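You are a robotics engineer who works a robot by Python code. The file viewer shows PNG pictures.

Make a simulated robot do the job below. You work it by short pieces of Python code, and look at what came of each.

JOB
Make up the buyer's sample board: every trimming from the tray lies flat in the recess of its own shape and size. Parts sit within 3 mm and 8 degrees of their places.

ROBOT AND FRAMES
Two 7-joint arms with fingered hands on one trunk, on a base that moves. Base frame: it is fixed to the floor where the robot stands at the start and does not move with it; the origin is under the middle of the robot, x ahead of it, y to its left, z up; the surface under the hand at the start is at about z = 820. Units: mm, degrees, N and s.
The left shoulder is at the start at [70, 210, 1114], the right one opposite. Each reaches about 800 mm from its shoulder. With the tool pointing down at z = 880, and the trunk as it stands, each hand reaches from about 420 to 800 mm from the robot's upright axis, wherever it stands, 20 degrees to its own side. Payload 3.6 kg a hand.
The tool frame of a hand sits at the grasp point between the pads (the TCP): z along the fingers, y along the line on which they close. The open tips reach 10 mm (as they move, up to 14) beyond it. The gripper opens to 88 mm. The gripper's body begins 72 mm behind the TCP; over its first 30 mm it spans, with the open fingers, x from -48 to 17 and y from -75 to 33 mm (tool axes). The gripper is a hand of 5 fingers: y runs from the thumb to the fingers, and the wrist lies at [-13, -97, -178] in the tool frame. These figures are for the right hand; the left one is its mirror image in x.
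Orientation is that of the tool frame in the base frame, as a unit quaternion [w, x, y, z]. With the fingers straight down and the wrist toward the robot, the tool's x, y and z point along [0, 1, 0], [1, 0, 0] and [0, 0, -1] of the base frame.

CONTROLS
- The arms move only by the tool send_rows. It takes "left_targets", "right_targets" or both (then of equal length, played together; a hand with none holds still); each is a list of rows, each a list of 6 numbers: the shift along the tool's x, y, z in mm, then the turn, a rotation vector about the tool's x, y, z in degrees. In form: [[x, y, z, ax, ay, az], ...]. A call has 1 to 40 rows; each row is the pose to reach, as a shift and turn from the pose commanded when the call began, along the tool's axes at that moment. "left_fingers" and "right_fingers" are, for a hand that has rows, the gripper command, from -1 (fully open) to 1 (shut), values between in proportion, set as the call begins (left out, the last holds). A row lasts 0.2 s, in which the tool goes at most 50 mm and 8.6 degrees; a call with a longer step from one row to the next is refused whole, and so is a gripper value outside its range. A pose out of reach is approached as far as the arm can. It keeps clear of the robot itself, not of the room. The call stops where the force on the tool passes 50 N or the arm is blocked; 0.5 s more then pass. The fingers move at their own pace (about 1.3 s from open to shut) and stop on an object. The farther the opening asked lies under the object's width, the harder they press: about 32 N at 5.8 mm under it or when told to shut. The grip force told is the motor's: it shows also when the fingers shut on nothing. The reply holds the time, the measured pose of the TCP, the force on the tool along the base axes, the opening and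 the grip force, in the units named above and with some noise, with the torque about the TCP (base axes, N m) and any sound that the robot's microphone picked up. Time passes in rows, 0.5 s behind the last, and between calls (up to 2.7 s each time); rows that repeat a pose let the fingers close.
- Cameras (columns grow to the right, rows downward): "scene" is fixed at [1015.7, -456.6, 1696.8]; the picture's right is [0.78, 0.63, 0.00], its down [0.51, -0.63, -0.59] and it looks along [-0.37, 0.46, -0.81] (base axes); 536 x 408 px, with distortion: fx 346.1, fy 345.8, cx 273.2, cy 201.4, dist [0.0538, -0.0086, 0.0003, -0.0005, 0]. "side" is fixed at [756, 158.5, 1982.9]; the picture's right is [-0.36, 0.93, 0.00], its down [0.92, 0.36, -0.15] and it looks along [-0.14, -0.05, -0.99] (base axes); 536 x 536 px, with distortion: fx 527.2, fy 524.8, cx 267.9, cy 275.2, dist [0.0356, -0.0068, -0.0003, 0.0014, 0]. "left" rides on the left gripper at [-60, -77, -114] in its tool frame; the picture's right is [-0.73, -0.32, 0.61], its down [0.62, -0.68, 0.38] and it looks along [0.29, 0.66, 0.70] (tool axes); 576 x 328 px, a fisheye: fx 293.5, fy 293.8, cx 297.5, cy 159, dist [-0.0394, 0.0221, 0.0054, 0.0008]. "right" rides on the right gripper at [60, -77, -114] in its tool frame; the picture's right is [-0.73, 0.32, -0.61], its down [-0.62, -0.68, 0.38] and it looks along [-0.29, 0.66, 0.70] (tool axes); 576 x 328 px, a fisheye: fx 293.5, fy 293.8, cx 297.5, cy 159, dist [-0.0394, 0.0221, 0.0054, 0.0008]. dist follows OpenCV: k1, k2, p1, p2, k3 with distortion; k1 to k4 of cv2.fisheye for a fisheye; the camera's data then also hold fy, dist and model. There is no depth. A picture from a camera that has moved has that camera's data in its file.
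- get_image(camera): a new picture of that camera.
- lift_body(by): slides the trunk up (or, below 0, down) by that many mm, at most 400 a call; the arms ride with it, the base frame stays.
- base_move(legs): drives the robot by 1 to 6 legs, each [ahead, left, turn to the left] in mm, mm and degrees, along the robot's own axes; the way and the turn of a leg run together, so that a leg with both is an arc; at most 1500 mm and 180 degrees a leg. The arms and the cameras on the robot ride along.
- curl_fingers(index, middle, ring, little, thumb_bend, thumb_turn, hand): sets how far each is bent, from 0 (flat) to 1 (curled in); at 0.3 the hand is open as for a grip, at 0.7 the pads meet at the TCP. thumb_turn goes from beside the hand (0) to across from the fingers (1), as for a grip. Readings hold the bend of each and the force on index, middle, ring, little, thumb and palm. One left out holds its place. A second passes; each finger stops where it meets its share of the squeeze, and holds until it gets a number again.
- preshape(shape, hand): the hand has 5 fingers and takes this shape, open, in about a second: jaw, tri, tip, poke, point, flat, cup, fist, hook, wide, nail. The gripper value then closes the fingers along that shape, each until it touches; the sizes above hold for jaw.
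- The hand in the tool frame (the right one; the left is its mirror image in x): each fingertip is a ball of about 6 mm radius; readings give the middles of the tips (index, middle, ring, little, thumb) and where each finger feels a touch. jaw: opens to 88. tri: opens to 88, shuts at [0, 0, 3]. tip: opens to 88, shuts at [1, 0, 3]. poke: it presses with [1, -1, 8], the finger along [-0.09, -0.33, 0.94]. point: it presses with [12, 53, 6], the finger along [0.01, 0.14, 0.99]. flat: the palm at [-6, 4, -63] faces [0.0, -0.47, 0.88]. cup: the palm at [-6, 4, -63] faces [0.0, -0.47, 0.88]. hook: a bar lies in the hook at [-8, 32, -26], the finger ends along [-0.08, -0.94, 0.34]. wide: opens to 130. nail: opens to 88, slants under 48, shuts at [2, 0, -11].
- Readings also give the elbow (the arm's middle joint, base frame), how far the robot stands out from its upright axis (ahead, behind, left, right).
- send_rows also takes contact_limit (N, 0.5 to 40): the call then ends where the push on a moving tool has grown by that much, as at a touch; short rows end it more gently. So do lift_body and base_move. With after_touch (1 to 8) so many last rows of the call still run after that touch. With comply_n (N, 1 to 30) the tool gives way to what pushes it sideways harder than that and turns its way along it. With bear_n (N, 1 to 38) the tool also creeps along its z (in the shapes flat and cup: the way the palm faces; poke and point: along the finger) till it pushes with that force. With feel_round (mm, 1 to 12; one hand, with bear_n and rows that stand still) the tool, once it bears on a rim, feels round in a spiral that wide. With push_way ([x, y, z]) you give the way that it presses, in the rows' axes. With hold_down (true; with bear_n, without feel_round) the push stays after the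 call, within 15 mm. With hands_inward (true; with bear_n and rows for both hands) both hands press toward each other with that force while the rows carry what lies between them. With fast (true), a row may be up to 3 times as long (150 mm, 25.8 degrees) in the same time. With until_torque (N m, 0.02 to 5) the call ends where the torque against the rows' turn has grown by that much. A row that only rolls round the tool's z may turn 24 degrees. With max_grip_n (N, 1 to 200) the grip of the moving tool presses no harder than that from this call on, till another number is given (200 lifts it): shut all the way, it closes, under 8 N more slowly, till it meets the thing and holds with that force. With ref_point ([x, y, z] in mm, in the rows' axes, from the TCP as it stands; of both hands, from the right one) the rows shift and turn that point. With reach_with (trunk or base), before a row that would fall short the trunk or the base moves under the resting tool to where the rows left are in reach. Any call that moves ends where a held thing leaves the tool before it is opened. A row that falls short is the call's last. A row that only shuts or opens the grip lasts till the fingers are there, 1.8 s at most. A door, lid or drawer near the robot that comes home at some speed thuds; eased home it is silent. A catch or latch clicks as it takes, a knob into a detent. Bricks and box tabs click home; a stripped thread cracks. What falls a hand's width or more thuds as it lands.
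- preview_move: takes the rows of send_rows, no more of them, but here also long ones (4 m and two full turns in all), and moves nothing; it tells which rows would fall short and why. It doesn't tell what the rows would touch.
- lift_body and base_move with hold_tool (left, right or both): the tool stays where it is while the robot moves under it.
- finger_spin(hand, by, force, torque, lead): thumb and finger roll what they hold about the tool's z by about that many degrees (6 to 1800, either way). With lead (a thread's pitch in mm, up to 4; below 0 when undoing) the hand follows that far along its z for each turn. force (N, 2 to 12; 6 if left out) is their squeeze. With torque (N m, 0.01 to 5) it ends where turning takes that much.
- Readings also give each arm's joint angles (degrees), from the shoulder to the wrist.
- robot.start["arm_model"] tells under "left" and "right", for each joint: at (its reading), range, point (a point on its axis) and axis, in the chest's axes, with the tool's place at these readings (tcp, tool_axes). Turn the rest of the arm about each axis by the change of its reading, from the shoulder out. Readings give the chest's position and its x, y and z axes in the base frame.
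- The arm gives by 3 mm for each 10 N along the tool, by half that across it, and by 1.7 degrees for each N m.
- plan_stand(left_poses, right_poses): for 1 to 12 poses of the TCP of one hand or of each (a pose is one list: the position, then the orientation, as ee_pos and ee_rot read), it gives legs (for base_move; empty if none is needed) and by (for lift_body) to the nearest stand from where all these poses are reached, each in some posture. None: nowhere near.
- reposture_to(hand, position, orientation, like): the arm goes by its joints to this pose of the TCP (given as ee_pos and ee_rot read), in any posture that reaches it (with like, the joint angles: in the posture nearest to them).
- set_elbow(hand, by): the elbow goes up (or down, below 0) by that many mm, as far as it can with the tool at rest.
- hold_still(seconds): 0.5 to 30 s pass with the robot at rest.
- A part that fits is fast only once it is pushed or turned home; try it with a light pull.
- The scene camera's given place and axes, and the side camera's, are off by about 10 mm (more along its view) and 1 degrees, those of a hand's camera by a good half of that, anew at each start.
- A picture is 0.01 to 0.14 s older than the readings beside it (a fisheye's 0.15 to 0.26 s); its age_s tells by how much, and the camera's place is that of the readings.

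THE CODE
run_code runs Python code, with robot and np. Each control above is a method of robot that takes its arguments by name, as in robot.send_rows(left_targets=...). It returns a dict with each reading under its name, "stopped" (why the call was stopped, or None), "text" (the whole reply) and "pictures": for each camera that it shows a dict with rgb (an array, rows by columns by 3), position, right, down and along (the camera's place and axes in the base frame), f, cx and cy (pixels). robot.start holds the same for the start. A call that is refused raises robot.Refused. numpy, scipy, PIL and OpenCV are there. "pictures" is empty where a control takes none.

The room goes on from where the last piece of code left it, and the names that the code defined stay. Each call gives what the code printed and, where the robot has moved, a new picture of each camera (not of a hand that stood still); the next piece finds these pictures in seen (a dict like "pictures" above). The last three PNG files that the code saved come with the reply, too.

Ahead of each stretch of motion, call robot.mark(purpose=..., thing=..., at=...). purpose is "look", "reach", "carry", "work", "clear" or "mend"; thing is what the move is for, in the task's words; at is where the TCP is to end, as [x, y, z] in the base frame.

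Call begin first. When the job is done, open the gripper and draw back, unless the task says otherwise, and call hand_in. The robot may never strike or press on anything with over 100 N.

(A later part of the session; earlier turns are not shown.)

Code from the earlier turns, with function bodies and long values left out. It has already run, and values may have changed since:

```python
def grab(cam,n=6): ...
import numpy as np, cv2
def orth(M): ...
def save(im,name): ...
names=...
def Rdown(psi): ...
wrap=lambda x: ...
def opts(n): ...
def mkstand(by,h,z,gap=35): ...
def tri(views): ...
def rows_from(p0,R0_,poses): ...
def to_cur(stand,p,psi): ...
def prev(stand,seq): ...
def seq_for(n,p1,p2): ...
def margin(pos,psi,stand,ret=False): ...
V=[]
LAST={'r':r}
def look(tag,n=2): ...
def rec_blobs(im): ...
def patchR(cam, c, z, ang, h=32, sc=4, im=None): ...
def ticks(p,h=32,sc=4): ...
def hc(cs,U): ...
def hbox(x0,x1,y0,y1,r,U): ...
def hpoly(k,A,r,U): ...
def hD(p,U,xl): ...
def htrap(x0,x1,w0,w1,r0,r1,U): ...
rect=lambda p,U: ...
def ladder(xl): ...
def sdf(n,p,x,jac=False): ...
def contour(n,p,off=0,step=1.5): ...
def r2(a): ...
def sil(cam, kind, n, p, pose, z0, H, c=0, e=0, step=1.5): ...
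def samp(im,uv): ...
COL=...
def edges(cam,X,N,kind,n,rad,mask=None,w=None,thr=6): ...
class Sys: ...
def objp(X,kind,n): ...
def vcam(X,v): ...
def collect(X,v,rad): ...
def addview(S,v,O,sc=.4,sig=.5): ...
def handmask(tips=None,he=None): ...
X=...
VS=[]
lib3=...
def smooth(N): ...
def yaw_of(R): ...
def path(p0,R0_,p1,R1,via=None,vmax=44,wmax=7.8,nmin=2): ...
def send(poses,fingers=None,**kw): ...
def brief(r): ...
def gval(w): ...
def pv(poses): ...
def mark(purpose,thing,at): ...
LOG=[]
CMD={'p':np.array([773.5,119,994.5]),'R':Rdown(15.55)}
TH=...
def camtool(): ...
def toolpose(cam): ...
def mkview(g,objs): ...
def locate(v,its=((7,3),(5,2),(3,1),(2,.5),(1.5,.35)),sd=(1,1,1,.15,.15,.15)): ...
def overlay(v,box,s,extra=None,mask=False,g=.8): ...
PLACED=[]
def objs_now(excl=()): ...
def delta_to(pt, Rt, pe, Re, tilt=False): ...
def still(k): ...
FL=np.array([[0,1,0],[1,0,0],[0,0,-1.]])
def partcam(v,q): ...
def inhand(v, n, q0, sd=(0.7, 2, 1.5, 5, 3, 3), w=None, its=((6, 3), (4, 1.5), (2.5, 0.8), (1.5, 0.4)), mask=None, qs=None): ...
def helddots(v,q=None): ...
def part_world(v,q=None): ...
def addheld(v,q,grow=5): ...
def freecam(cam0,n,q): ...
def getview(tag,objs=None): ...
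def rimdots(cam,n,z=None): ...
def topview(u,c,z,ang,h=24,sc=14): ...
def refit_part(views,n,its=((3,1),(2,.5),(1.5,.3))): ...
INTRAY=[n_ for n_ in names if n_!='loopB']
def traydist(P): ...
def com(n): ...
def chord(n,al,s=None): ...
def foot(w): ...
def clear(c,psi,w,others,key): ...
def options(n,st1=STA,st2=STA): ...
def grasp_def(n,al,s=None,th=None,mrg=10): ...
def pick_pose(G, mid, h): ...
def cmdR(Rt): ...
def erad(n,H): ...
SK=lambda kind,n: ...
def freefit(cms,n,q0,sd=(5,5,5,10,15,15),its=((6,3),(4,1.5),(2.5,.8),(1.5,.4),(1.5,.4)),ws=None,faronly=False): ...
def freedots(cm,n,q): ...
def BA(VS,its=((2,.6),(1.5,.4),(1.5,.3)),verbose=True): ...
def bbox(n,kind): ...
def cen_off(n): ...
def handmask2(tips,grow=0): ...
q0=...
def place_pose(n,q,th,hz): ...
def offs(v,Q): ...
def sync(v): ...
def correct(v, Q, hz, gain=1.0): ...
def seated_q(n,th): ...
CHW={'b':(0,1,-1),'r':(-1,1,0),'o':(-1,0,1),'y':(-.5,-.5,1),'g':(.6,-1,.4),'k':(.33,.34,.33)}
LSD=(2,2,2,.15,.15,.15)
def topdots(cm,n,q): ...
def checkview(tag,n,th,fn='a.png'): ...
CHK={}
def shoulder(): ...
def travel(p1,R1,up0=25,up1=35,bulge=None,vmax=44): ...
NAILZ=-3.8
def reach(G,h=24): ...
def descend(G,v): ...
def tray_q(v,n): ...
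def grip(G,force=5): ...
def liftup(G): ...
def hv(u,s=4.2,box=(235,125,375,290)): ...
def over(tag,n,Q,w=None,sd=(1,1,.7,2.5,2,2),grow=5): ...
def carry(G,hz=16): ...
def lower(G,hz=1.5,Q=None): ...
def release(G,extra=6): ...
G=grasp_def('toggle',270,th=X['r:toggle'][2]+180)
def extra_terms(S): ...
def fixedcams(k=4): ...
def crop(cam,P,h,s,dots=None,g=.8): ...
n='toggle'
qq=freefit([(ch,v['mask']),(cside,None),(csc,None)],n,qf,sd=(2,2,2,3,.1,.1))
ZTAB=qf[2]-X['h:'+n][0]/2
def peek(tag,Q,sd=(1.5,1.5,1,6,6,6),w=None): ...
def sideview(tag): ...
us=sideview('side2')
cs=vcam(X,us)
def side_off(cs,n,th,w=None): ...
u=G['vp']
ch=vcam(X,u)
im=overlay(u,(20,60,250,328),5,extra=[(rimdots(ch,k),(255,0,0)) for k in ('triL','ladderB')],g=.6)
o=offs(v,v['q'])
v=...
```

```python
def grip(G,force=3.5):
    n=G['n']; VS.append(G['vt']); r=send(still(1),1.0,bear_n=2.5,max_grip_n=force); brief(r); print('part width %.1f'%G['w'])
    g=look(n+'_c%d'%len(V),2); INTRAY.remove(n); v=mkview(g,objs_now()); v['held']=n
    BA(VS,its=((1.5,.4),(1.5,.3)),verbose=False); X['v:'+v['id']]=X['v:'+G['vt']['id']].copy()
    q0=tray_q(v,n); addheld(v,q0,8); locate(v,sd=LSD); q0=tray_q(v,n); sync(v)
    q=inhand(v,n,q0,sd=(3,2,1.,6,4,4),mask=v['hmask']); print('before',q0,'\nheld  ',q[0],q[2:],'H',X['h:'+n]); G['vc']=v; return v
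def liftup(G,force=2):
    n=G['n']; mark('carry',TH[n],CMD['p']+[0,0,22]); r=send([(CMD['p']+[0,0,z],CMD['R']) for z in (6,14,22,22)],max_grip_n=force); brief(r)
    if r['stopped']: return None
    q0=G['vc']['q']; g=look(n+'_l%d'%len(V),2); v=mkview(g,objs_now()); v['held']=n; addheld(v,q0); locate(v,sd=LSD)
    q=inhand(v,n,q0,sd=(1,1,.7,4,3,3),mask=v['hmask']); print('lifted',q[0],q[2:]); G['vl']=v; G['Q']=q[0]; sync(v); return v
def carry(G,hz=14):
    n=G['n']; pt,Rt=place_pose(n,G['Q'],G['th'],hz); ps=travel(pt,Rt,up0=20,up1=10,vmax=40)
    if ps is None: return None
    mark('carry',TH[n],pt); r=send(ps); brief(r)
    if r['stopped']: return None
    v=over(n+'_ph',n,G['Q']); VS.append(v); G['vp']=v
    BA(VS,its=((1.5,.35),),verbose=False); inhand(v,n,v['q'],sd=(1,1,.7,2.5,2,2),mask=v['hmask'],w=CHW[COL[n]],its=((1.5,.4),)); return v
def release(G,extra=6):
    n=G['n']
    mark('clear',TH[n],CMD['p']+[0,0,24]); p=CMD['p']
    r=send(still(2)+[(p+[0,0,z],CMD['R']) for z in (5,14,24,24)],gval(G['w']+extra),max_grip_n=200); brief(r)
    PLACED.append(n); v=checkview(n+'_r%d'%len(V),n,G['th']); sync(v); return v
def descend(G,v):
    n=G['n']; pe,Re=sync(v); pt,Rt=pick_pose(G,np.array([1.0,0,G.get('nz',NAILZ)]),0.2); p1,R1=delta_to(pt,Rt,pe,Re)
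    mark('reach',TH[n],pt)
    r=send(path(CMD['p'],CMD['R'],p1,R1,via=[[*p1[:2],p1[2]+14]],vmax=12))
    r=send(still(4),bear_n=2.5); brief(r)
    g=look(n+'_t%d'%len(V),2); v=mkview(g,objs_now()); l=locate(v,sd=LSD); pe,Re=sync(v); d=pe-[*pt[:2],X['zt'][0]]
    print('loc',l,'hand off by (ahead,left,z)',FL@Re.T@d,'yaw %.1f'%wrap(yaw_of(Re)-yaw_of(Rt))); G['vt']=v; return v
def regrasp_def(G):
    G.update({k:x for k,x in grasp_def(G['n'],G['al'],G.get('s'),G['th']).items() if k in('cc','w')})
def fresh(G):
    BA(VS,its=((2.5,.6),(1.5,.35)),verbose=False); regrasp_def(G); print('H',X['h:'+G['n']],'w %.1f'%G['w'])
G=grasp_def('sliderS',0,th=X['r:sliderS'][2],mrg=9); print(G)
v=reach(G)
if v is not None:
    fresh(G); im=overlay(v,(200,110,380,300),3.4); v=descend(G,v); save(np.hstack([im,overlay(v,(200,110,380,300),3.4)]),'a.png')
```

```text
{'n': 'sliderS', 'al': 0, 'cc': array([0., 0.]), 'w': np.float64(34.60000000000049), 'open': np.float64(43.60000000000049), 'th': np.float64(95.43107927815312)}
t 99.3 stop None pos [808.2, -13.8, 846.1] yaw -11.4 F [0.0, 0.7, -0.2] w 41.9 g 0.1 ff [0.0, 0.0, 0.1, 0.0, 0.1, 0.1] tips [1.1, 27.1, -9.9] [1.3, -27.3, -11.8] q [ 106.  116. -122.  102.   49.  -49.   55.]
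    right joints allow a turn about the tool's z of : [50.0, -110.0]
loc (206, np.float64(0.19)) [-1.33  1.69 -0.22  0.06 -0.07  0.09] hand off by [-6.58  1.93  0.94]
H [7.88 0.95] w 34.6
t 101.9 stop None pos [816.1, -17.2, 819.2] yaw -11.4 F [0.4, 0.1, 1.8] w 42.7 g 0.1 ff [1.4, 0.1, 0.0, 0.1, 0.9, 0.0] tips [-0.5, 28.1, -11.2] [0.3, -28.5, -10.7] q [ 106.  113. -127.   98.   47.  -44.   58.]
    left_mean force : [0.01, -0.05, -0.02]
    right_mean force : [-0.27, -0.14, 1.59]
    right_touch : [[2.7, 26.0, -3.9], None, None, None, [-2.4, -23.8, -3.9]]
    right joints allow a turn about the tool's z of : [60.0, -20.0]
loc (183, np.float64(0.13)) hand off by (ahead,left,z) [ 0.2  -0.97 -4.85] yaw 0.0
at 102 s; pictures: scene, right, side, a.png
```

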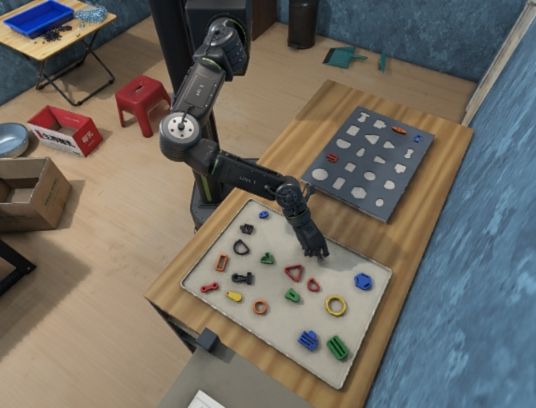

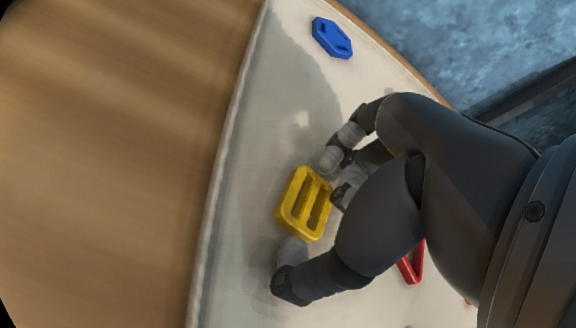

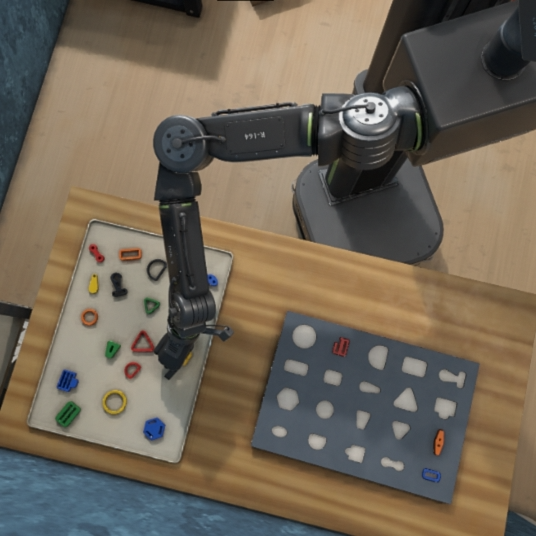

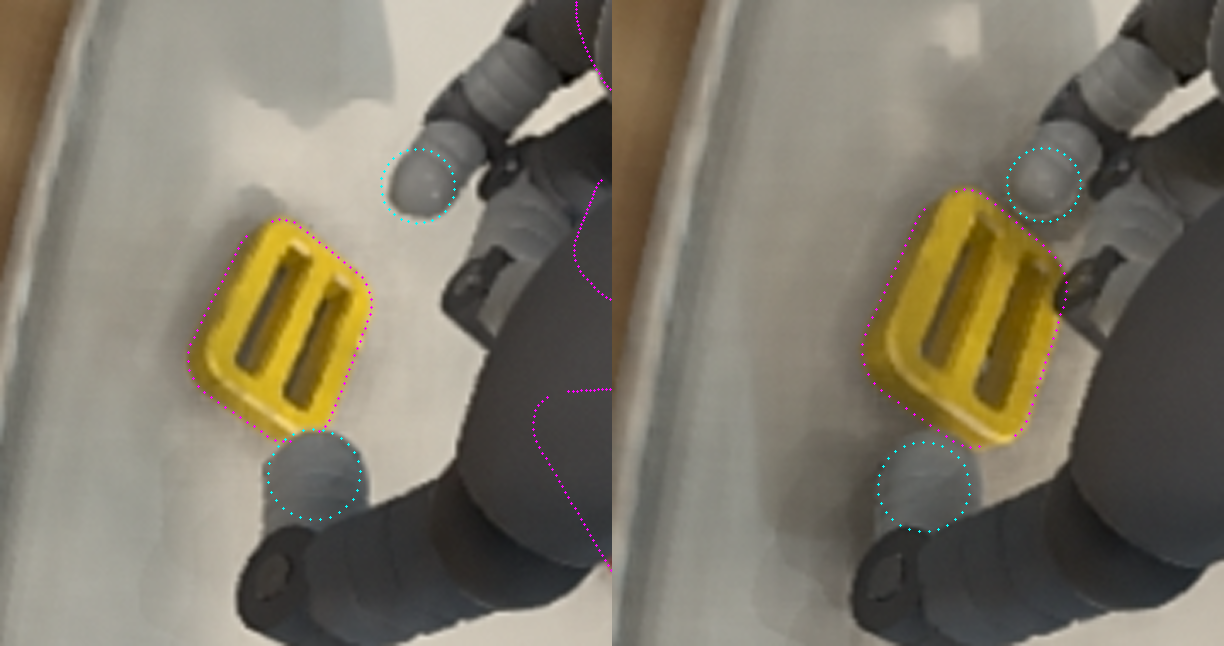

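```python
THP={'loopB':X['r:loopB'][2],'ghook':X['r:ghook'][2],'toggle':X['r:toggle'][2]+180}
def sidecheck(ns=None):
    us=sideview('sideN'); cs=vcam(X,us); cs.im=us['rgb']
    for k in (ns or PLACED):
        try: d,e=side_off(cs,k,THP.get(k,X['r:'+k][2])); print('  side',k,d[:2],'turn %.1f'%d[3],e)
        except Exception as ex: print('  side',k,'hidden')
    return cs
sidecheck()
def pickup(G,force=3.5,cf=2):
    v=grip(G,force); v2=liftup(G,cf)
    if v2 is None: save(hv(v),'a.png'); return False
    d=v2['q']-v['q']; ok=np.abs(d[:3]).max()<1.5 and np.abs(v2['q'][4:]).max()<7 and LAST['r']['right_grip_width']>G['w']-7
    if not ok: print('CHECK THE GRIP'); save(np.hstack([hv(v),hv(v2)]),'a.png')
    return ok
def toboard(G,hz=1.8):
    v=carry(G)
    if v is None: return None
    v2=lower(G,hz); bx=(220,125,375,300); save(np.hstack([hv(G['vl'],2.9,bx),hv(v,2.9,bx),hv(v2,2.9,bx)]),'a.png'); return v2
if pickup(G): v=toboard(G)
```

```text
side loopB [-0.46  0.09] turn 1.7 (38, np.float64(0.22))
  side ghook [-0.29  0.42] turn -1.6 (62, np.float64(0.23))
  side toggle [0.18 0.95] turn -0.2 (43, np.float64(0.53))
t 102.7 stop None pos [816.2, -17.3, 819.0] yaw -11.4 F [-0.5, -0.5, 2.5] w 33.9 g 3.7 ff [3.1, 0.0, 0.0, 0.0, 2.0, 0.0] tips [1.1, 20.4, -10.3] [1.6, -24.2, -11.7] q [ 106.  113. -127.   98.   47.  -44.   58.]
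    right_touch : [[3.0, 17.2, -7.8], None, None, None, [0.1, -19.1, -9.7]]
    right joints allow a turn about the tool's z of : [60.0, -20.0]
part width 34.6
before [-0.18  2.28  9.18  0.11  0.    0.  ] 
held   [-0.21  2.58  9.6   0.11  0.41  0.32] (58, np.float64(0.16)) H [7.95 0.94]
t 103.9 stop None pos [815.5, -18.4, 841.5] yaw -11.4 F [0.2, -0.2, -0.2] w 30.3 g 2.1 ff [2.7, 0.0, 0.0, 0.0, 2.6, 0.0] tips [1.4, 21.0, -10.5] [0.8, -23.1, -10.9] q [ 105.  114. -122.  100.   50.  -47.   55.]
    right_touch : [[1.2, 16.5, -10.3], None, None, None, [0.9, -18.4, -11.3]]
    right joints allow a turn about the tool's z of : [50.0, -110.0]
lifted [-1.    2.64  9.12 -0.14 -0.16  2.44] (61, np.float64(0.14))
t 106.0 stop stopped in row 9 (right hand): the held thing left the tool; the commanded pose is now the measured one pos [788.6, 108.5, 855.3] yaw 31.2 F [0.9, 0.1, 0.2] w 19.9 g 0.0 ff [0.0, 0.1, 0.0, 0.0, 0.1, 0.1] tips [2.7, 12.9, -10.0] [2.7, -17.1, -11.6] q [  99.  109. -118.  108.   72.  -36.   14.]
    right joints allow a turn about the tool's z of : [70.0, -100.0]
    stopped in row 9 (right hand) : the held thing left the tool; the commanded pose is now the measured one
at 106 s; pictures: scene, right, side
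```

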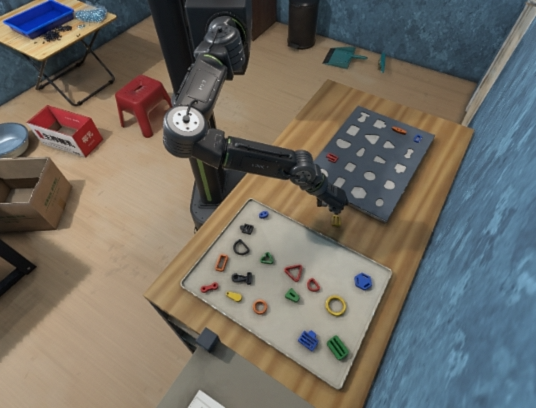

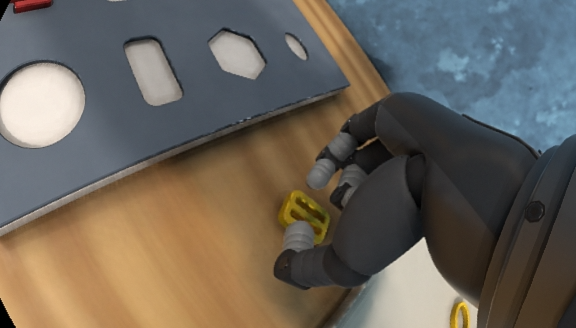

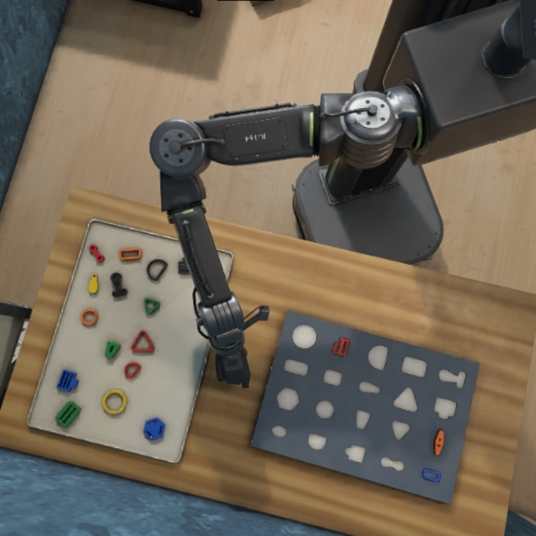

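```python
n='sliderS'
g=look('sl_drop',2); v=mkview(g,objs_now()); print(locate(v,sd=(3,3,3,.3,.3,.3)),X['v:'+v['id']]-X['he']); pe,Re=sync(v); CMD['R']=orth(Re); print(pe,yaw_of(Re),Re[:,2]); ch=vcam(X,v)
cside,csc=fixedcams(2)
P_,e_=tri([(ch,(304,216)),(csc,(336,219.5))]); print(P_,e_)
best_=[]
for th in (100,115,130,145):
    qq=freefit([(ch,v['mask']),(csc,None)],n,[*P_,th,0,0],sd=(4,4,4,15,5,5)); print(qq); best_.append(qq)
qf=min(best_,key=lambda q:q[3])[0]
save(np.hstack([crop(ch,P_,40,7,freedots(ch,n,qf)),crop(csc,P_,20,14,freedots(csc,n,qf))]),'a.png')
print(np.round(LOG[-1][0]['right_targets'][:10],1))
for a_,b_ in LOG[-3:]: print(b_['right_bend'],b_['right_fingertips'],b_['chest position'])
```

```text
(336, np.float64(0.19)) [ 0.76  0.95 -0.07  0.04 -0.03  0.12]
[789.06 107.61 854.19] 31.25499348884334 [ 0. -0. -1.]
[816.63  99.74 826.58] [np.float64(2.1), np.float64(0.5)]
(array([815.51,  99.59, 825.65, 121.96,   0.28,   2.24]), array([0.52, 0.12, 0.57, 0.95, 1.23, 0.93]), 85, np.float64(0.19))
(array([815.49,  99.58, 825.65, 122.18,   0.37,   2.17]), array([0.52, 0.12, 0.57, 0.97, 1.24, 0.93]), 84, np.float64(0.2))
(array([815.47,  99.58, 825.67, 122.33,   0.42,   2.19]), array([0.52, 0.12, 0.57, 0.97, 1.24, 0.93]), 84, np.float64(0.2))
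(array([815.49,  99.59, 825.64, 122.61,   0.28,   2.27]), array([0.52, 0.12, 0.56, 0.95, 1.21, 0.93]), 85, np.float64(0.18))
[[  4.5  -1.9  -2.1   0.    0.   -1.8]
 [ 16.   -6.9  -5.3   0.    0.   -6. ]
 [ 34.6 -15.   -8.5   0.    0.  -12.8]
 [ 55.4 -24.  -10.8   0.    0.  -20.3]
 [ 76.3 -33.  -12.3   0.    0.  -27.8]
 [ 97.2 -42.1 -13.3   0.    0.  -35.3]
 [118.1 -51.2 -14.    0.    0.  -42.8]
 [139.  -60.2 -14.3   0.    0.  -50.3]
 [159.9 -69.3 -14.4   0.    0.  -57.8]
 [180.8 -78.4 -14.2   0.    0.  -65.3]]
[0.67, 0.93, 0.95, 0.96, 0.42, 1.0] [[1.1, 20.4, -10.3], [-6.7, -2.5, -40.2], [-20.4, -6.1, -45.8], [-30.5, -7.0, -51.9], [1.6, -24.2, -11.7]] [165.5, 293.0, 1147.5]
[0.66, 0.96, 0.98, 0.99, 0.45, 1.0] [[1.4, 21.0, -10.5], [-6.6, -2.6, -43.1], [-21.4, -5.8, -49.9], [-29.9, -7.2, -55.3], [0.8, -23.1, -10.9]] [165.7, 292.9, 1147.5]
[0.72, 0.93, 0.96, 0.96, 0.5, 1.0] [[2.7, 12.9, -10.0], [-7.1, -3.4, -40.0], [-20.7, -6.7, -47.5], [-29.7, -6.8, -52.7], [2.7, -17.1, -11.6]] [166.9, 293.3, 1151.5]
at 107 s; pictures: a.png
```

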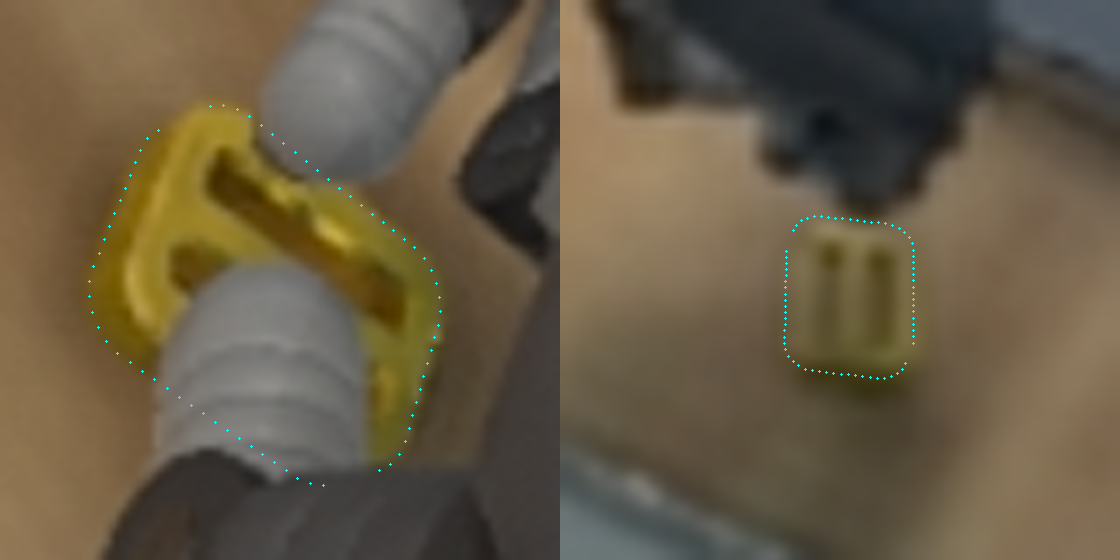

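```python
def pick_free(n,qf,al,opening,force=5,h=16):
    H=X['h:'+n][0]; Rt=Rdown(qf[3]+al); cc=r2(qf[3])@chord(n,al)[0]
    pt=np.array([*(qf[:2]+cc),ZTAB+h])-Rt@[1,0,NAILZ]
    mark('mend',TH[n],pt); r=send(path(CMD['p'],CMD['R'],pt,Rt,via=[[*pt[:2],CMD['p'][2]]],vmax=14,nmin=4)+[(pt,Rt)],gval(opening),max_grip_n=200); brief(r)
    g=look(n+'_mh%d'%len(V),2); v=mkview(g,objs_now()); print(locate(v,sd=LSD)); ch=vcam(X,v); pe,Re=sync(v)
    qq=freefit([(ch,v['mask'])],n,[*qf[:2],ZTAB+H/2,qf[3],0,0],sd=(3,3,.3,4,.1,.1)); print(qq); qf=qq[0]
    Rt=Rdown(qf[3]+al); pt=np.array([*(qf[:2]+cc),ZTAB+.3])-Rt@[1,0,NAILZ]; p1,R1=delta_to(pt,Rt,pe,Re)
    r=send(path(CMD['p'],CMD['R'],p1,R1,via=[[*p1[:2],p1[2]+8]],vmax=10)); r=send(still(4),bear_n=3); brief(r)
    return qf
print(ZTAB)
qf=pick_free(n,qf,-90,36)
v0=peek('sl_t',np.array([0,1,8.8,90,0,0]),sd=(2,2,.7,4,1,1))
if max(LAST['r']['right_finger forces'])>.4:
    r=send(still(1),1.0,bear_n=3,max_grip_n=5); brief(r); v1=peek('sl_c',v0['q'],sd=(3,2,.7,5,3,3))
    r=send([(CMD['p']+[0,0,z],CMD['R']) for z in (6,14,22,22)]); brief(r); v2=peek('sl_l',v1['q'],sd=(1,1,.7,4,3,3))
    save(np.hstack([hv(u,3.4) for u in (v0,v1,v2)]),'a.png')
```

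```text
819.9027204698436
t 108.2 stop None pos [817.9, 98.7, 832.9] yaw 32.6 F [-0.5, -0.8, -0.5] w 36.9 g 0.1 ff [0.0, 0.1, 0.0, 0.0, 0.0, 0.0] tips [0.6, 23.9, -10.8] [0.9, -25.7, -11.1] q [  97.  103. -121.   98.   81.  -30.    5.]
    right joints allow a turn about the tool's z of : [0.0, 0.0]
(240, np.float64(0.17))
(array([817.12,  99.27, 823.84, 122.34,  -0.01,   0.01]), array([0.2 , 0.08, 0.23, 0.56, 0.1 , 0.1 ]), 92, np.float64(0.15))
t 110.9 stop None pos [817.9, 101.2, 814.8] yaw 32.6 F [1.2, -0.3, 3.5] w 36.6 g 0.1 ff [3.1, 0.0, 0.1, 0.1, 0.2, 0.0] tips [0.6, 23.9, -10.8] [0.9, -25.7, -11.1] q [  96.  101. -124.   96.   80.  -25.    6.]
    left_mean force : [-0.08, 0.21, 0.14]
    right_mean force : [0.34, -0.19, 1.73]
    right_touch : [[3.2, 22.3, -4.9], None, None, None, [-2.6, -19.8, -4.9]]
    right joints allow a turn about the tool's z of : [0.0, 0.0]
inhand [ 0.19  0.17  9.07 89.99  0.37  0.01] (64, np.float64(0.21))
t 112.7 stop None pos [817.9, 101.2, 814.5] yaw 32.6 F [0.0, -0.5, 3.5] w 22.5 g 5.4 ff [8.7, 0.0, 0.0, 0.1, 6.1, 0.0] tips [2.3, 16.9, -11.1] [2.1, -18.6, -11.0] q [  96.  101. -124.   96.   81.  -25.    6.]
    right_touch : [[2.3, 13.3, -8.7], None, None, None, [1.5, -13.6, -11.8]]
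    right joints allow a turn about the tool's z of : [0.0, 0.0]
inhand [ 0.67 -0.29  9.06 91.23  0.25  0.79] (36, np.float64(0.12))
t 113.8 stop None pos [818.3, 101.5, 835.6] yaw 32.8 F [0.3, 0.0, 0.5] w 21.6 g 4.9 ff [5.0, 0.1, 0.1, 0.1, 5.1, 0.0] tips [2.8, 16.9, -9.4] [2.1, -18.6, -11.0] q [  96.  103. -120.   98.   81.  -30.    5.]
    right_touch : [[1.7, 12.8, -10.7], None, None, None, [1.1, -13.2, -11.2]]
    right joints allow a turn about the tool's z of : [0.0, 0.0]
inhand [ 0.41 -0.18  8.89 90.13  0.24  2.06] (36, np.float64(0.15))
at 114 s; pictures: scene, right, side, a.png
```

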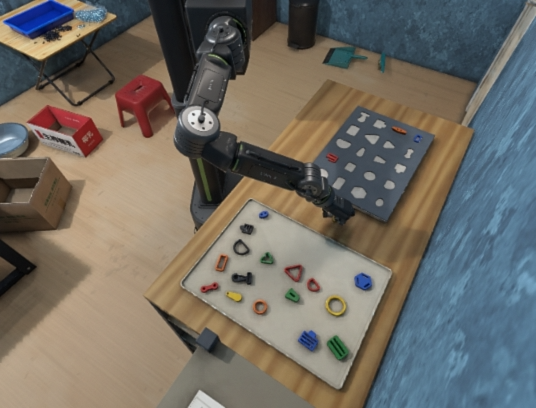

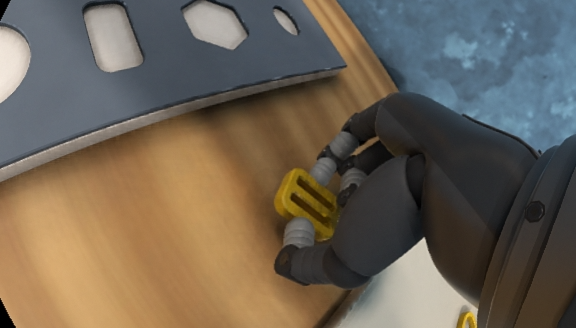

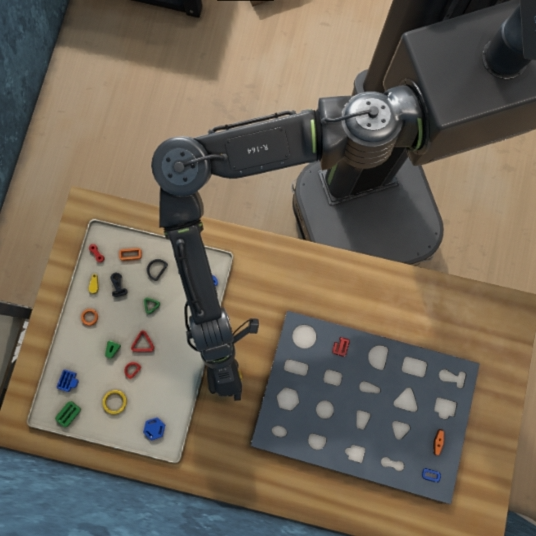

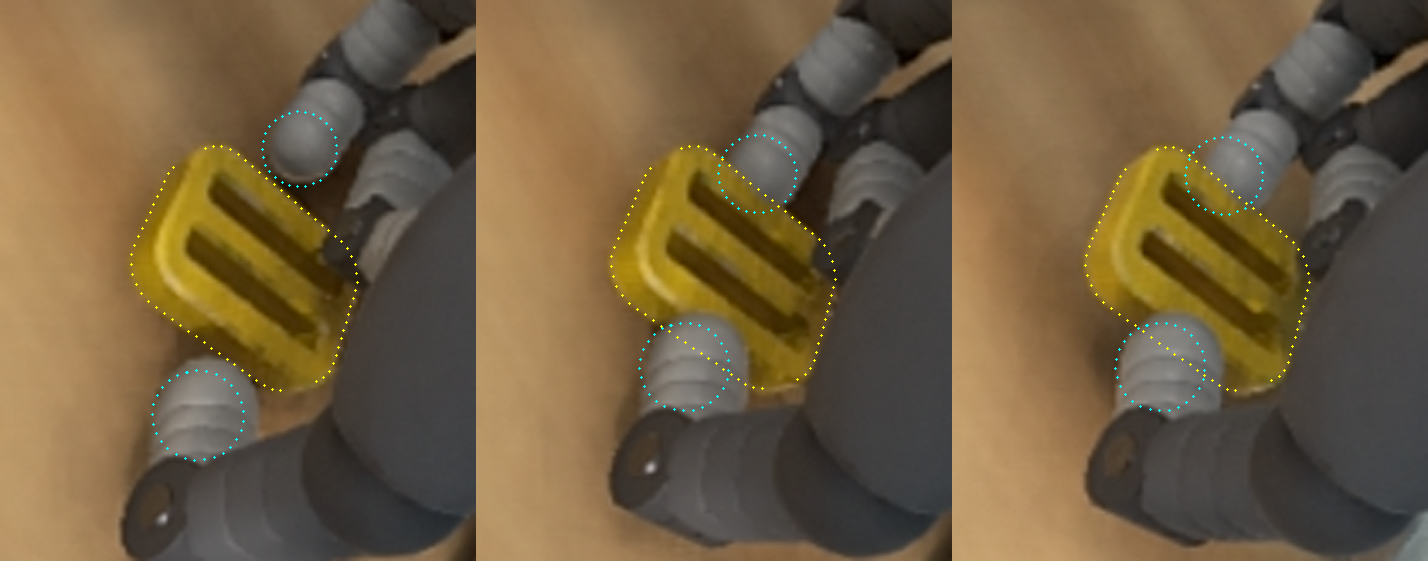

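```python
exec(lib3[lib3.index('def path'):lib3.index('def send')].replace('nmin=2)','nmin=2,ramp=3)').replace('k=min(3,N/2)','k=min(ramp,N/2)'))
def travel(p1,R1,up0=25,up1=35,bulge=None,vmax=44,wmax=7.8,ramp=3):
    p0=CMD['p']; d=p1-p0; d[2]=0
    for b in ([0,40,80,130] if bulge is None else [bulge]):
        nrm=np.array([d[1],-d[0],0])/np.linalg.norm(d)
        if nrm@((p0+p1)/2-shoulder())<0: nrm=-nrm
        ps=path(p0,CMD['R'],p1,R1,via=[p0+d*.12+nrm*b+[0,0,up0],p1-d*.12+nrm*b+[0,0,up1]],vmax=vmax,wmax=wmax,ramp=ramp)
        if len(ps)<40: ps=ps+[(p1,R1)]
        ok=pv(ps)
        if ok.startswith('every'): return ps
        print('bulge',b,ok[:160])
    return None
def carry(G,hz=12,vmax=22,wmax=3.5,up0=14,up1=6,bulge=None):
    n=G['n']; pt,Rt=place_pose(n,G['Q'],G['th'],hz); ps=travel(pt,Rt,up0=up0,up1=up1,vmax=vmax,wmax=wmax,ramp=5,bulge=bulge)
    if ps is None: return None
    t0=LAST['r']['time_s']; mark('carry',TH[n],pt); r=send(ps); brief(r); print('rows',len(ps),'took %.1f'%(r['time_s']-t0-.5))
    if r['stopped']: return None
    v=over(n+'_ph',n,G['Q'],sd=(1.2,2,.7,3.5,2.5,2.5)); VS.append(v); G['vp']=v
    BA(VS,its=((1.5,.35),),verbose=False); inhand(v,n,v['q'],sd=(1,1,.7,2.5,2,2),mask=v['hmask'],w=CHW[COL[n]],its=((1.5,.4),)); return v
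G=grasp_def(n,-90,th=X['r:'+n][2]); G['Q']=v2['q']; G['vl']=v2
v=carry(G,up0=28)
if v is not None:
    v2=lower(G,1.9); bx=(220,125,375,300); save(np.hstack([hv(v,4,bx),hv(v2,4,bx)]),'a.png')
```

```text
t 117.1 stop None pos [744.7, 297.4, 845.7] yaw 5.6 F [0.3, 0.6, -0.9] w 20.5 g 5.3 ff [4.9, 0.1, 0.0, 0.0, 5.0, 0.0] tips [2.9, 16.2, -9.8] [2.3, -18.9, -11.2] q [  92.   76. -118.  122.   36.  -68.   98.]
    right_touch : [[2.1, 11.7, -8.9], None, None, None, [1.8, -14.4, -10.9]]
    right joints allow a turn about the tool's z of : [70.0, -50.0]
rows 16 took 2.8
loc (590, np.float64(0.24)) inhand [-0.63  0.13  8.77 90.38  0.26  0.94] (37, np.float64(0.22)) offset (x,y,height,turn) [-0.01 -0.17 12.76  0.52]
t 118.1 stop None pos [744.4, 297.7, 835.5] yaw 5.1 F [0.4, 0.0, -0.5] w 20.5 g 4.4 ff [4.9, 0.0, 0.1, 0.1, 5.0, 0.0] tips [2.9, 16.2, -9.8] [2.3, -18.9, -11.2] q [  90.   75. -118.  122.   34.  -68.  100.]
    right_touch : [[2.0, 12.3, -10.0], None, None, None, [2.1, -13.4, -11.0]]
    right joints allow a turn about the tool's z of : [80.0, -50.0]
loc (512, np.float64(0.2)) inhand [-0.79  0.16  8.9  90.59  0.65  0.44] (37, np.float64(0.14)) offset (x,y,height,turn) [-0.93  0.74  2.6   0.24]
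at 118 s; pictures: scene, right, side, a.png
```

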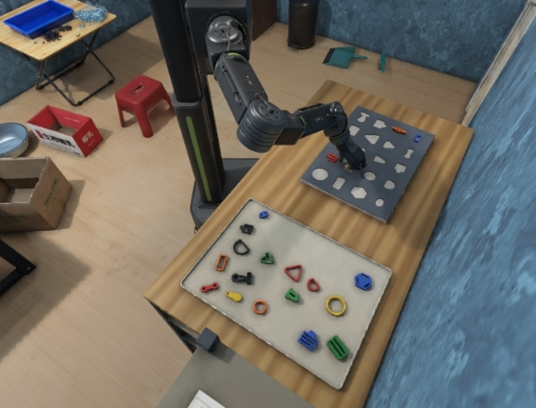

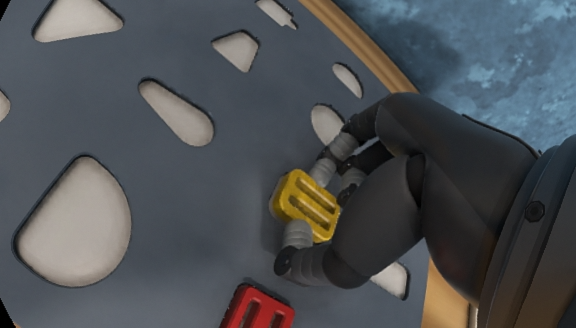

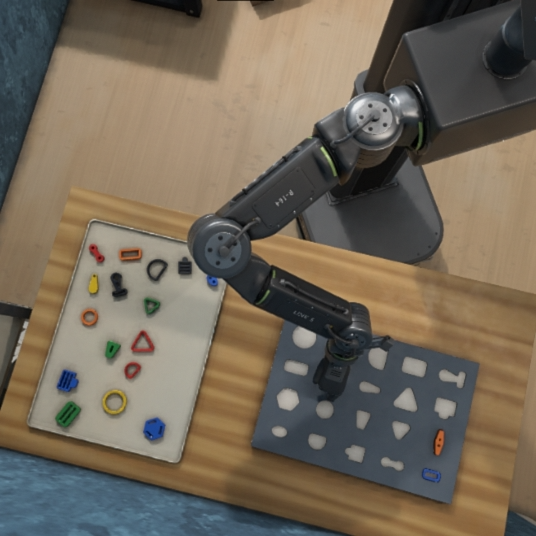

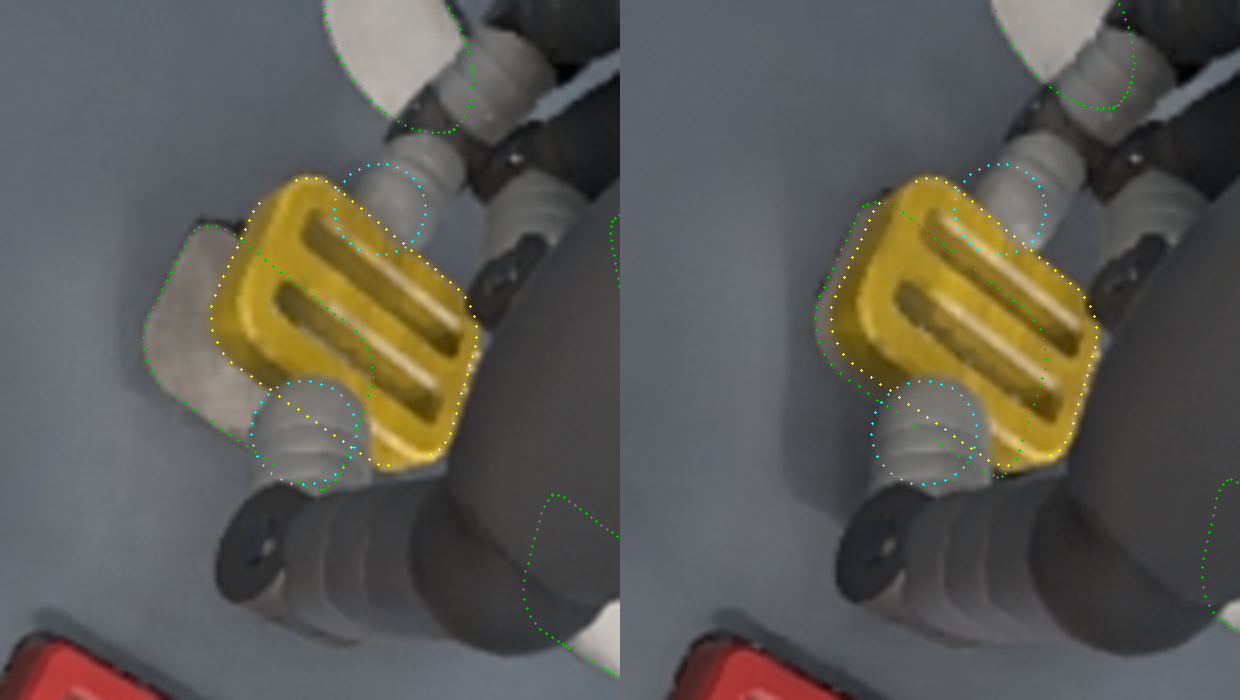

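```python
def settle(G,hz=1.6,tol=.6,atol=1.5,extra=6):
    n=G['n']; v=G['vp']
    for i in range(3):
        o=offs(v,v['q'])
        if np.hypot(*o[:2])<(tol if i==0 else tol+.2) and abs(o[3])<atol and o[2]<3.2: break
        if i==2: print('NOT ALIGNED'); save(hv(v,5),'a.png'); return None
        v=lower(G,min(hz,o[2]) if LAST['r']['right_contact_force'][2]<1.5 else o[2])
    THP[n]=G['th']; return release(G,extra)
v=settle(G)
```

```text
t 119.2 stop None pos [745.4, 295.8, 834.5] yaw 4.6 F [-1.1, 0.0, 1.9] w 20.5 g 5.1 ff [5.1, 0.0, 0.0, 0.1, 6.4, 0.1] tips [2.9, 16.2, -9.8] [2.3, -18.9, -11.2] q [  90.   75. -118.  121.   34.  -68.  100.]
    right_touch : [[1.9, 12.0, -10.5], None, None, None, [0.8, -14.7, -9.4]]
    right joints allow a turn about the tool's z of : [80.0, -50.0]
loc (494, np.float64(0.18)) inhand [-0.81  0.18  8.93 90.64  0.86  0.38] (37, np.float64(0.12)) offset (x,y,height,turn) [-0.44  0.14  1.32 -0.22]
t 121.5 stop None pos [744.7, 295.4, 858.0] yaw 4.6 F [0.0, 0.0, -0.2] w 31.2 g 0.0 ff [0.0, 0.0, 0.0, 0.0, 0.0, 0.1] tips [2.0, 21.9, -10.0] [1.6, -21.6, -11.5] q [  92.   77. -116.  124.   37.  -70.   97.]
    right joints allow a turn about the tool's z of : [50.0, -60.0]
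if seated: offset [-0.31  0.34] turn -0.3 (40, np.float64(0.11)) loc (605, np.float64(0.18)) (on the rim it would seem shifted by [ 1.6  -1.04] )
at 122 s; pictures: scene, right, side, a.png
```

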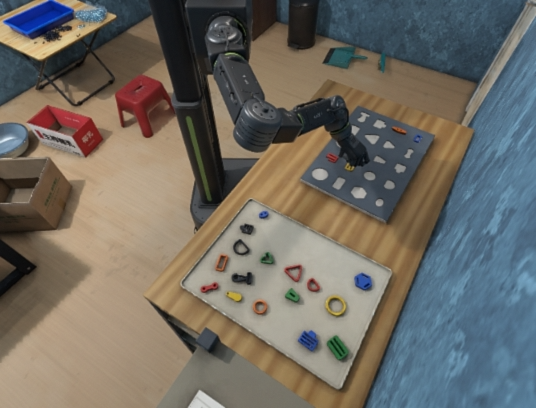

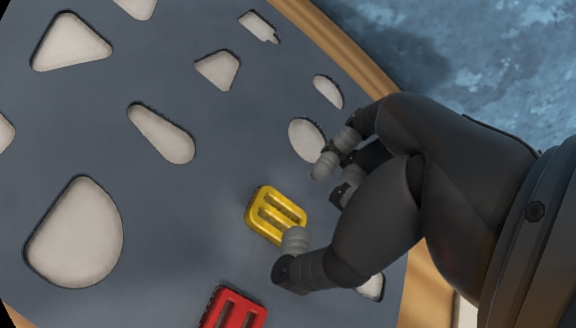

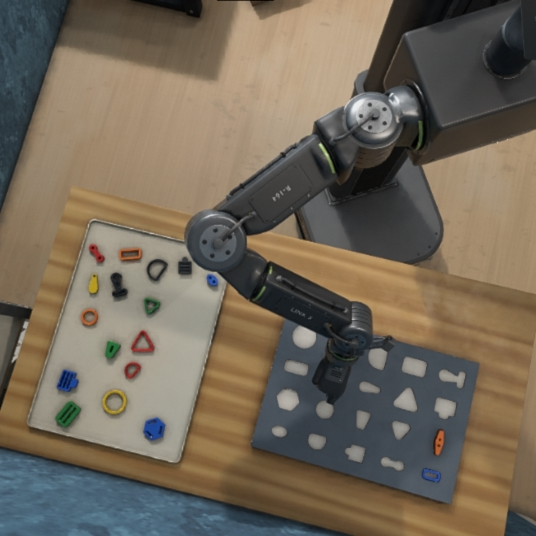

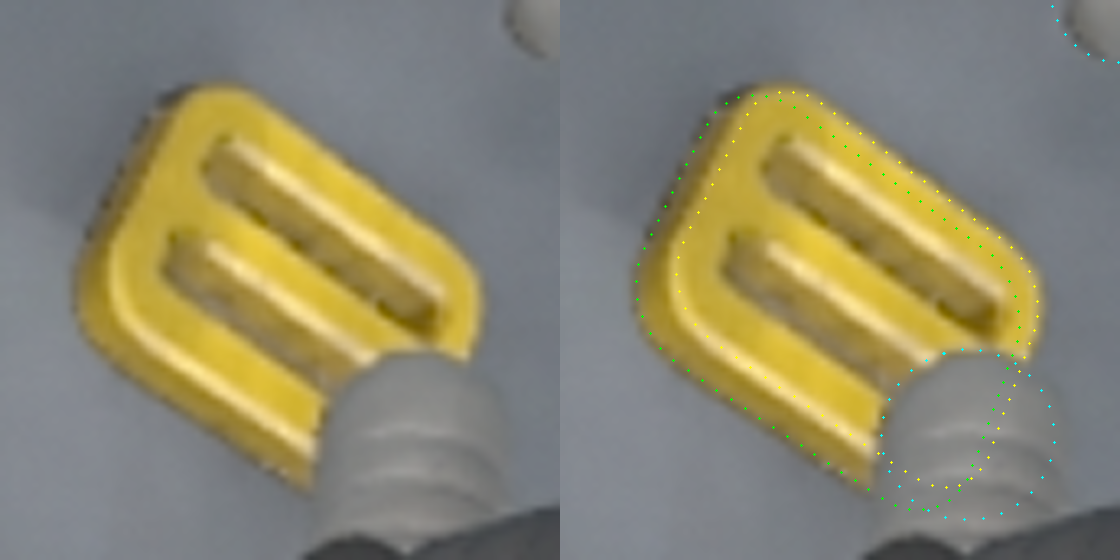

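```python
def approach(n,al,th,s=None,mrg=9,nz=None):
    G=grasp_def(n,al,s=s,th=th,mrg=mrg); G['s']=s
    if nz is not None: G['nz']=nz
    P=X['p:'+n]; print('w %.1f'%G['w'],'psi %.0f -> %.0f'%(wrap(P[2]+al),wrap(th+al)),'tray',[(m,int(d)) for d,m in clear(P[:2]+r2(P[2])@G['cc'],P[2]+al,G['w'],[m for m in INTRAY if m!=n],'p:') if d<5],'board',[(m,int(d)) for d,m in clear(X['r:'+n][:2]+r2(th)@G['cc'],th+al,G['w']-4,PLACED,'r:') if d<5])
    v=reach(G)
    if v is None: return G,None
    fresh(G); G['im']=overlay(v,(200,110,380,300),3.2); return G,v
def touch(G):
    v=descend(G,G['vh']); save(np.hstack([G['im'],overlay(v,(200,110,380,300),3.2)]),'a.png'); return v
def grip(G,force=5):
    n=G['n']; VS.append(G['vt']); r=send(still(1),1.0,bear_n=3,max_grip_n=force); brief(r); print('part width %.1f'%G['w'])
    g=look(n+'_c%d'%len(V),2); INTRAY.remove(n); v=mkview(g,objs_now()); v['held']=n
    BA(VS,its=((1.5,.4),(1.5,.3)),verbose=False); X['v:'+v['id']]=X['v:'+G['vt']['id']].copy()
    q0=tray_q(v,n); addheld(v,q0,8); locate(v,sd=LSD); q0=tray_q(v,n); sync(v)
    q=inhand(v,n,q0,sd=(3,2,1.,6,4,4),mask=v['hmask']); print('before',q0,'\nheld  ',q[0],q[2:],'H',X['h:'+n]); G['vc']=v; return v
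def liftup(G,force=None):
    n=G['n']; mark('carry',TH[n],CMD['p']+[0,0,22]); r=send([(CMD['p']+[0,0,z],CMD['R']) for z in (6,14,22,22)],**({} if force is None else {'max_grip_n':force})); brief(r)
    if r['stopped']: return None
    q0=G['vc']['q']; g=look(n+'_l%d'%len(V),2); v=mkview(g,objs_now()); v['held']=n; addheld(v,q0); locate(v,sd=LSD)
    q=inhand(v,n,q0,sd=(1,1,.7,4,3,3),mask=v['hmask']); print('lifted',q[0],q[2:]); G['vl']=v; G['Q']=q[0]; sync(v); return v
def pickup(G,force=5,cf=None):
    v=grip(G,force); v2=liftup(G,cf)
    if v2 is None: save(hv(v),'a.png'); return False
    d=v2['q']-v['q']; ok=np.abs(d[:3]).max()<1.5 and np.abs(v2['q'][4:]).max()<7 and LAST['r']['right_grip_width']>G['w']-7
    if not ok: print('CHECK THE GRIP')
    save(np.hstack([hv(v),hv(v2)]),'a.png')
    return ok
G,v=approach('rectO',-90,X['r:rectO'][2])
if v is not None: v=touch(G)
```

```text
w 23.2 psi 26 -> 6 tray [('rim', 2)] board []
t 124.9 stop None pos [651.3, -210.4, 845.4] yaw 25.6 F [0.0, 0.1, 0.4] w 31.2 g 0.0 ff [0.1, 0.0, 0.0, 0.0, 0.0, 0.1] tips [2.0, 21.9, -10.0] [1.6, -21.6, -11.5] q [ 100.  140. -111.   77.  119.  -53.  -64.]
    right joints allow a turn about the tool's z of : [30.0, -40.0]
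loc (688, np.float64(0.3)) [-1.08 -3.49  0.01  0.15  0.15  0.15] hand off by [0.63 3.5  2.21]
H [9.48 0.94] w 23.2
t 126.9 stop None pos [651.9, -214.3, 819.7] yaw 25.4 F [-0.6, -1.1, 2.1] w 32.0 g 0.0 ff [2.2, 0.0, 0.1, 0.0, 0.1, 0.0] tips [1.6, 21.7, -10.8] [1.6, -21.6, -11.5] q [ 104.  139. -115.   73.  119.  -52.  -67.]
    left_mean force : [-0.07, 0.08, -0.11]
    right_mean force : [0.33, -0.34, 1.36]
    right_touch : [[4.3, 18.7, -5.9], None, None, None, None]
    right joints allow a turn about the tool's z of : [30.0, -40.0]
loc (666, np.float64(0.2)) hand off by (ahead,left,z) [-1.35 -2.33 -5.2 ] yaw 0.0
at 127 s; pictures: scene, right, side, a.png
```

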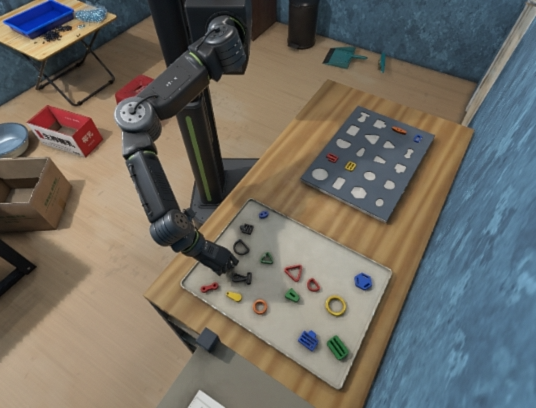

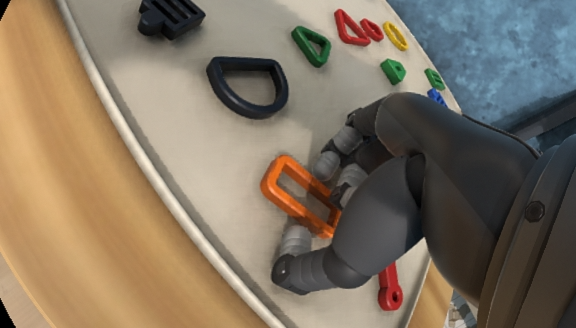

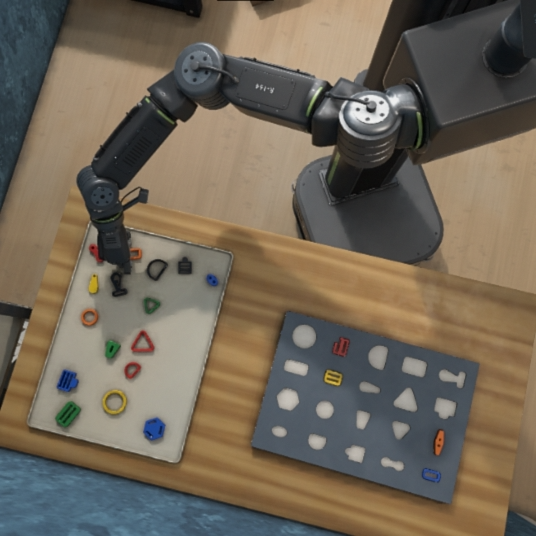

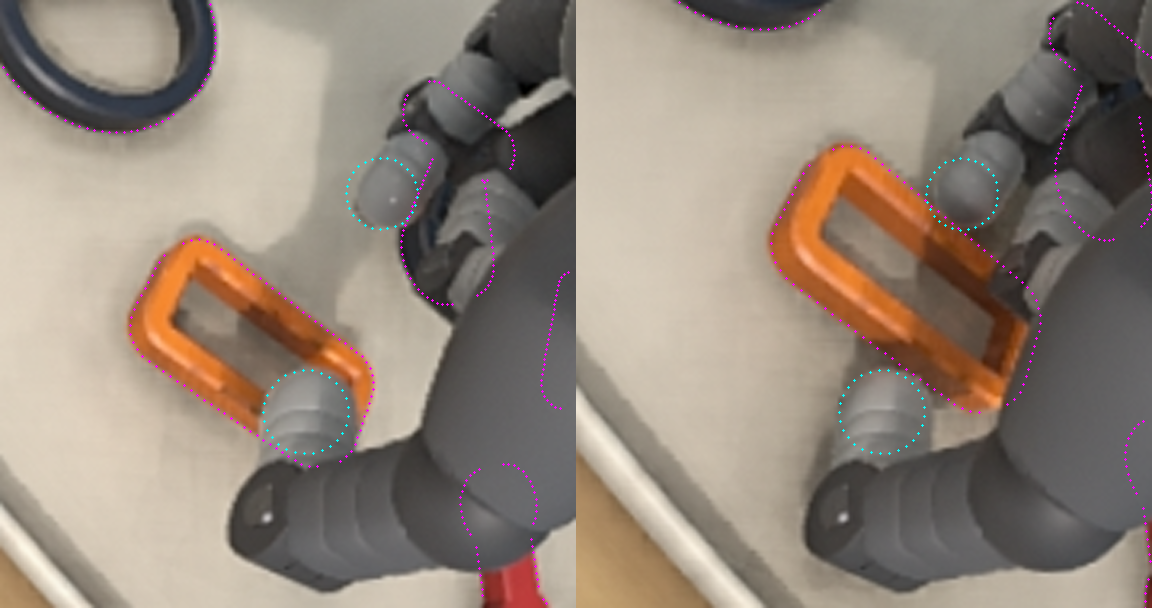

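```python
def toboard(G,hz=1.9,**kw):
    v=carry(G,**kw)
    if v is None: return None
    v2=lower(G,hz); bx=(220,125,375,300); save(np.hstack([hv(G['vl'],2.9,bx),hv(v,2.9,bx),hv(v2,2.9,bx)]),'a.png'); return v2
if pickup(G): v=toboard(G,vmax=25)
```

```text
t 127.7 stop None pos [652.1, -214.6, 819.9] yaw 25.6 F [0.0, 0.3, 2.6] w 22.7 g 5.2 ff [3.8, 0.0, 0.1, 0.0, 1.5, 0.0] tips [1.9, 15.7, -11.2] [1.7, -17.9, -10.5] q [ 104.  139. -115.   73.  119.  -52.  -67.]
    right_touch : [[3.8, 11.6, -7.6], None, None, None, [0.1, -13.5, -10.7]]
    right joints allow a turn about the tool's z of : [30.0, -40.0]
part width 23.2
before [ 1.56  3.33  9.57 89.97  0.    0.  ] 
held   [ 0.5   1.13  9.6  90.64 -0.92 -0.19] (43, np.float64(0.19)) H [9.29 0.93]
t 128.8 stop None pos [651.4, -214.8, 840.2] yaw 25.5 F [0.1, 0.9, 0.3] w 19.3 g 4.9 ff [4.2, 0.0, 0.0, 0.0, 4.1, 0.0] tips [1.7, 15.7, -10.3] [1.5, -17.0, -11.9] q [ 101.  140. -111.   76.  119.  -53.  -64.]
    right_touch : [[2.0, 10.7, -10.6], None, None, None, [2.4, -11.7, -10.9]]
    right joints allow a turn about the tool's z of : [30.0, -40.0]
lifted [ 0.    1.84  9.26 88.88 -2.66 -0.61] (47, np.float64(0.57))
t 133.6 stop None pos [752.3, 215.0, 844.7] yaw 6.8 F [0.0, 0.3, 0.4] w 19.3 g 5.0 ff [3.9, 0.0, 0.0, 0.1, 3.9, 0.0] tips [1.7, 15.7, -10.3] [1.5, -17.0, -11.9] q [  96.   92. -122.  124.   34.  -60.   84.]
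    right_touch : [[1.9, 10.5, -11.2], None, None, None, [1.9, -12.1, -12.4]]
    right joints allow a turn about the tool's z of : [40.0, -40.0]
rows 24 took 4.3
loc (420, np.float64(0.17)) inhand [ 0.16  1.82  9.29 89.07 -3.57 -1.14] (43, np.float64(0.3)) offset (x,y,height,turn) [ 0.57 -0.7  12.68  0.36]
t 134.5 stop None pos [751.4, 215.2, 834.2] yaw 6.0 F [0.1, -0.8, -0.7] w 19.3 g 5.3 ff [3.9, 0.1, 0.0, 0.0, 3.9, 0.0] tips [1.7, 15.7, -10.3] [1.5, -17.0, -11.9] q [  95.   91. -123.  124.   33.  -59.   88.]
    right_touch : [[2.7, 10.5, -11.3], None, None, None, [2.4, -11.8, -11.7]]
    right joints allow a turn about the tool's z of : [30.0, -40.0]
loc (335, np.float64(0.17)) inhand [ 0.13  1.46  9.36 89.73 -3.03 -1.3 ] (41, np.float64(0.34)) offset (x,y,height,turn) [-0.48  1.17  2.37  0.4 ]
at 134 s; pictures: scene, right, side, a.png
```

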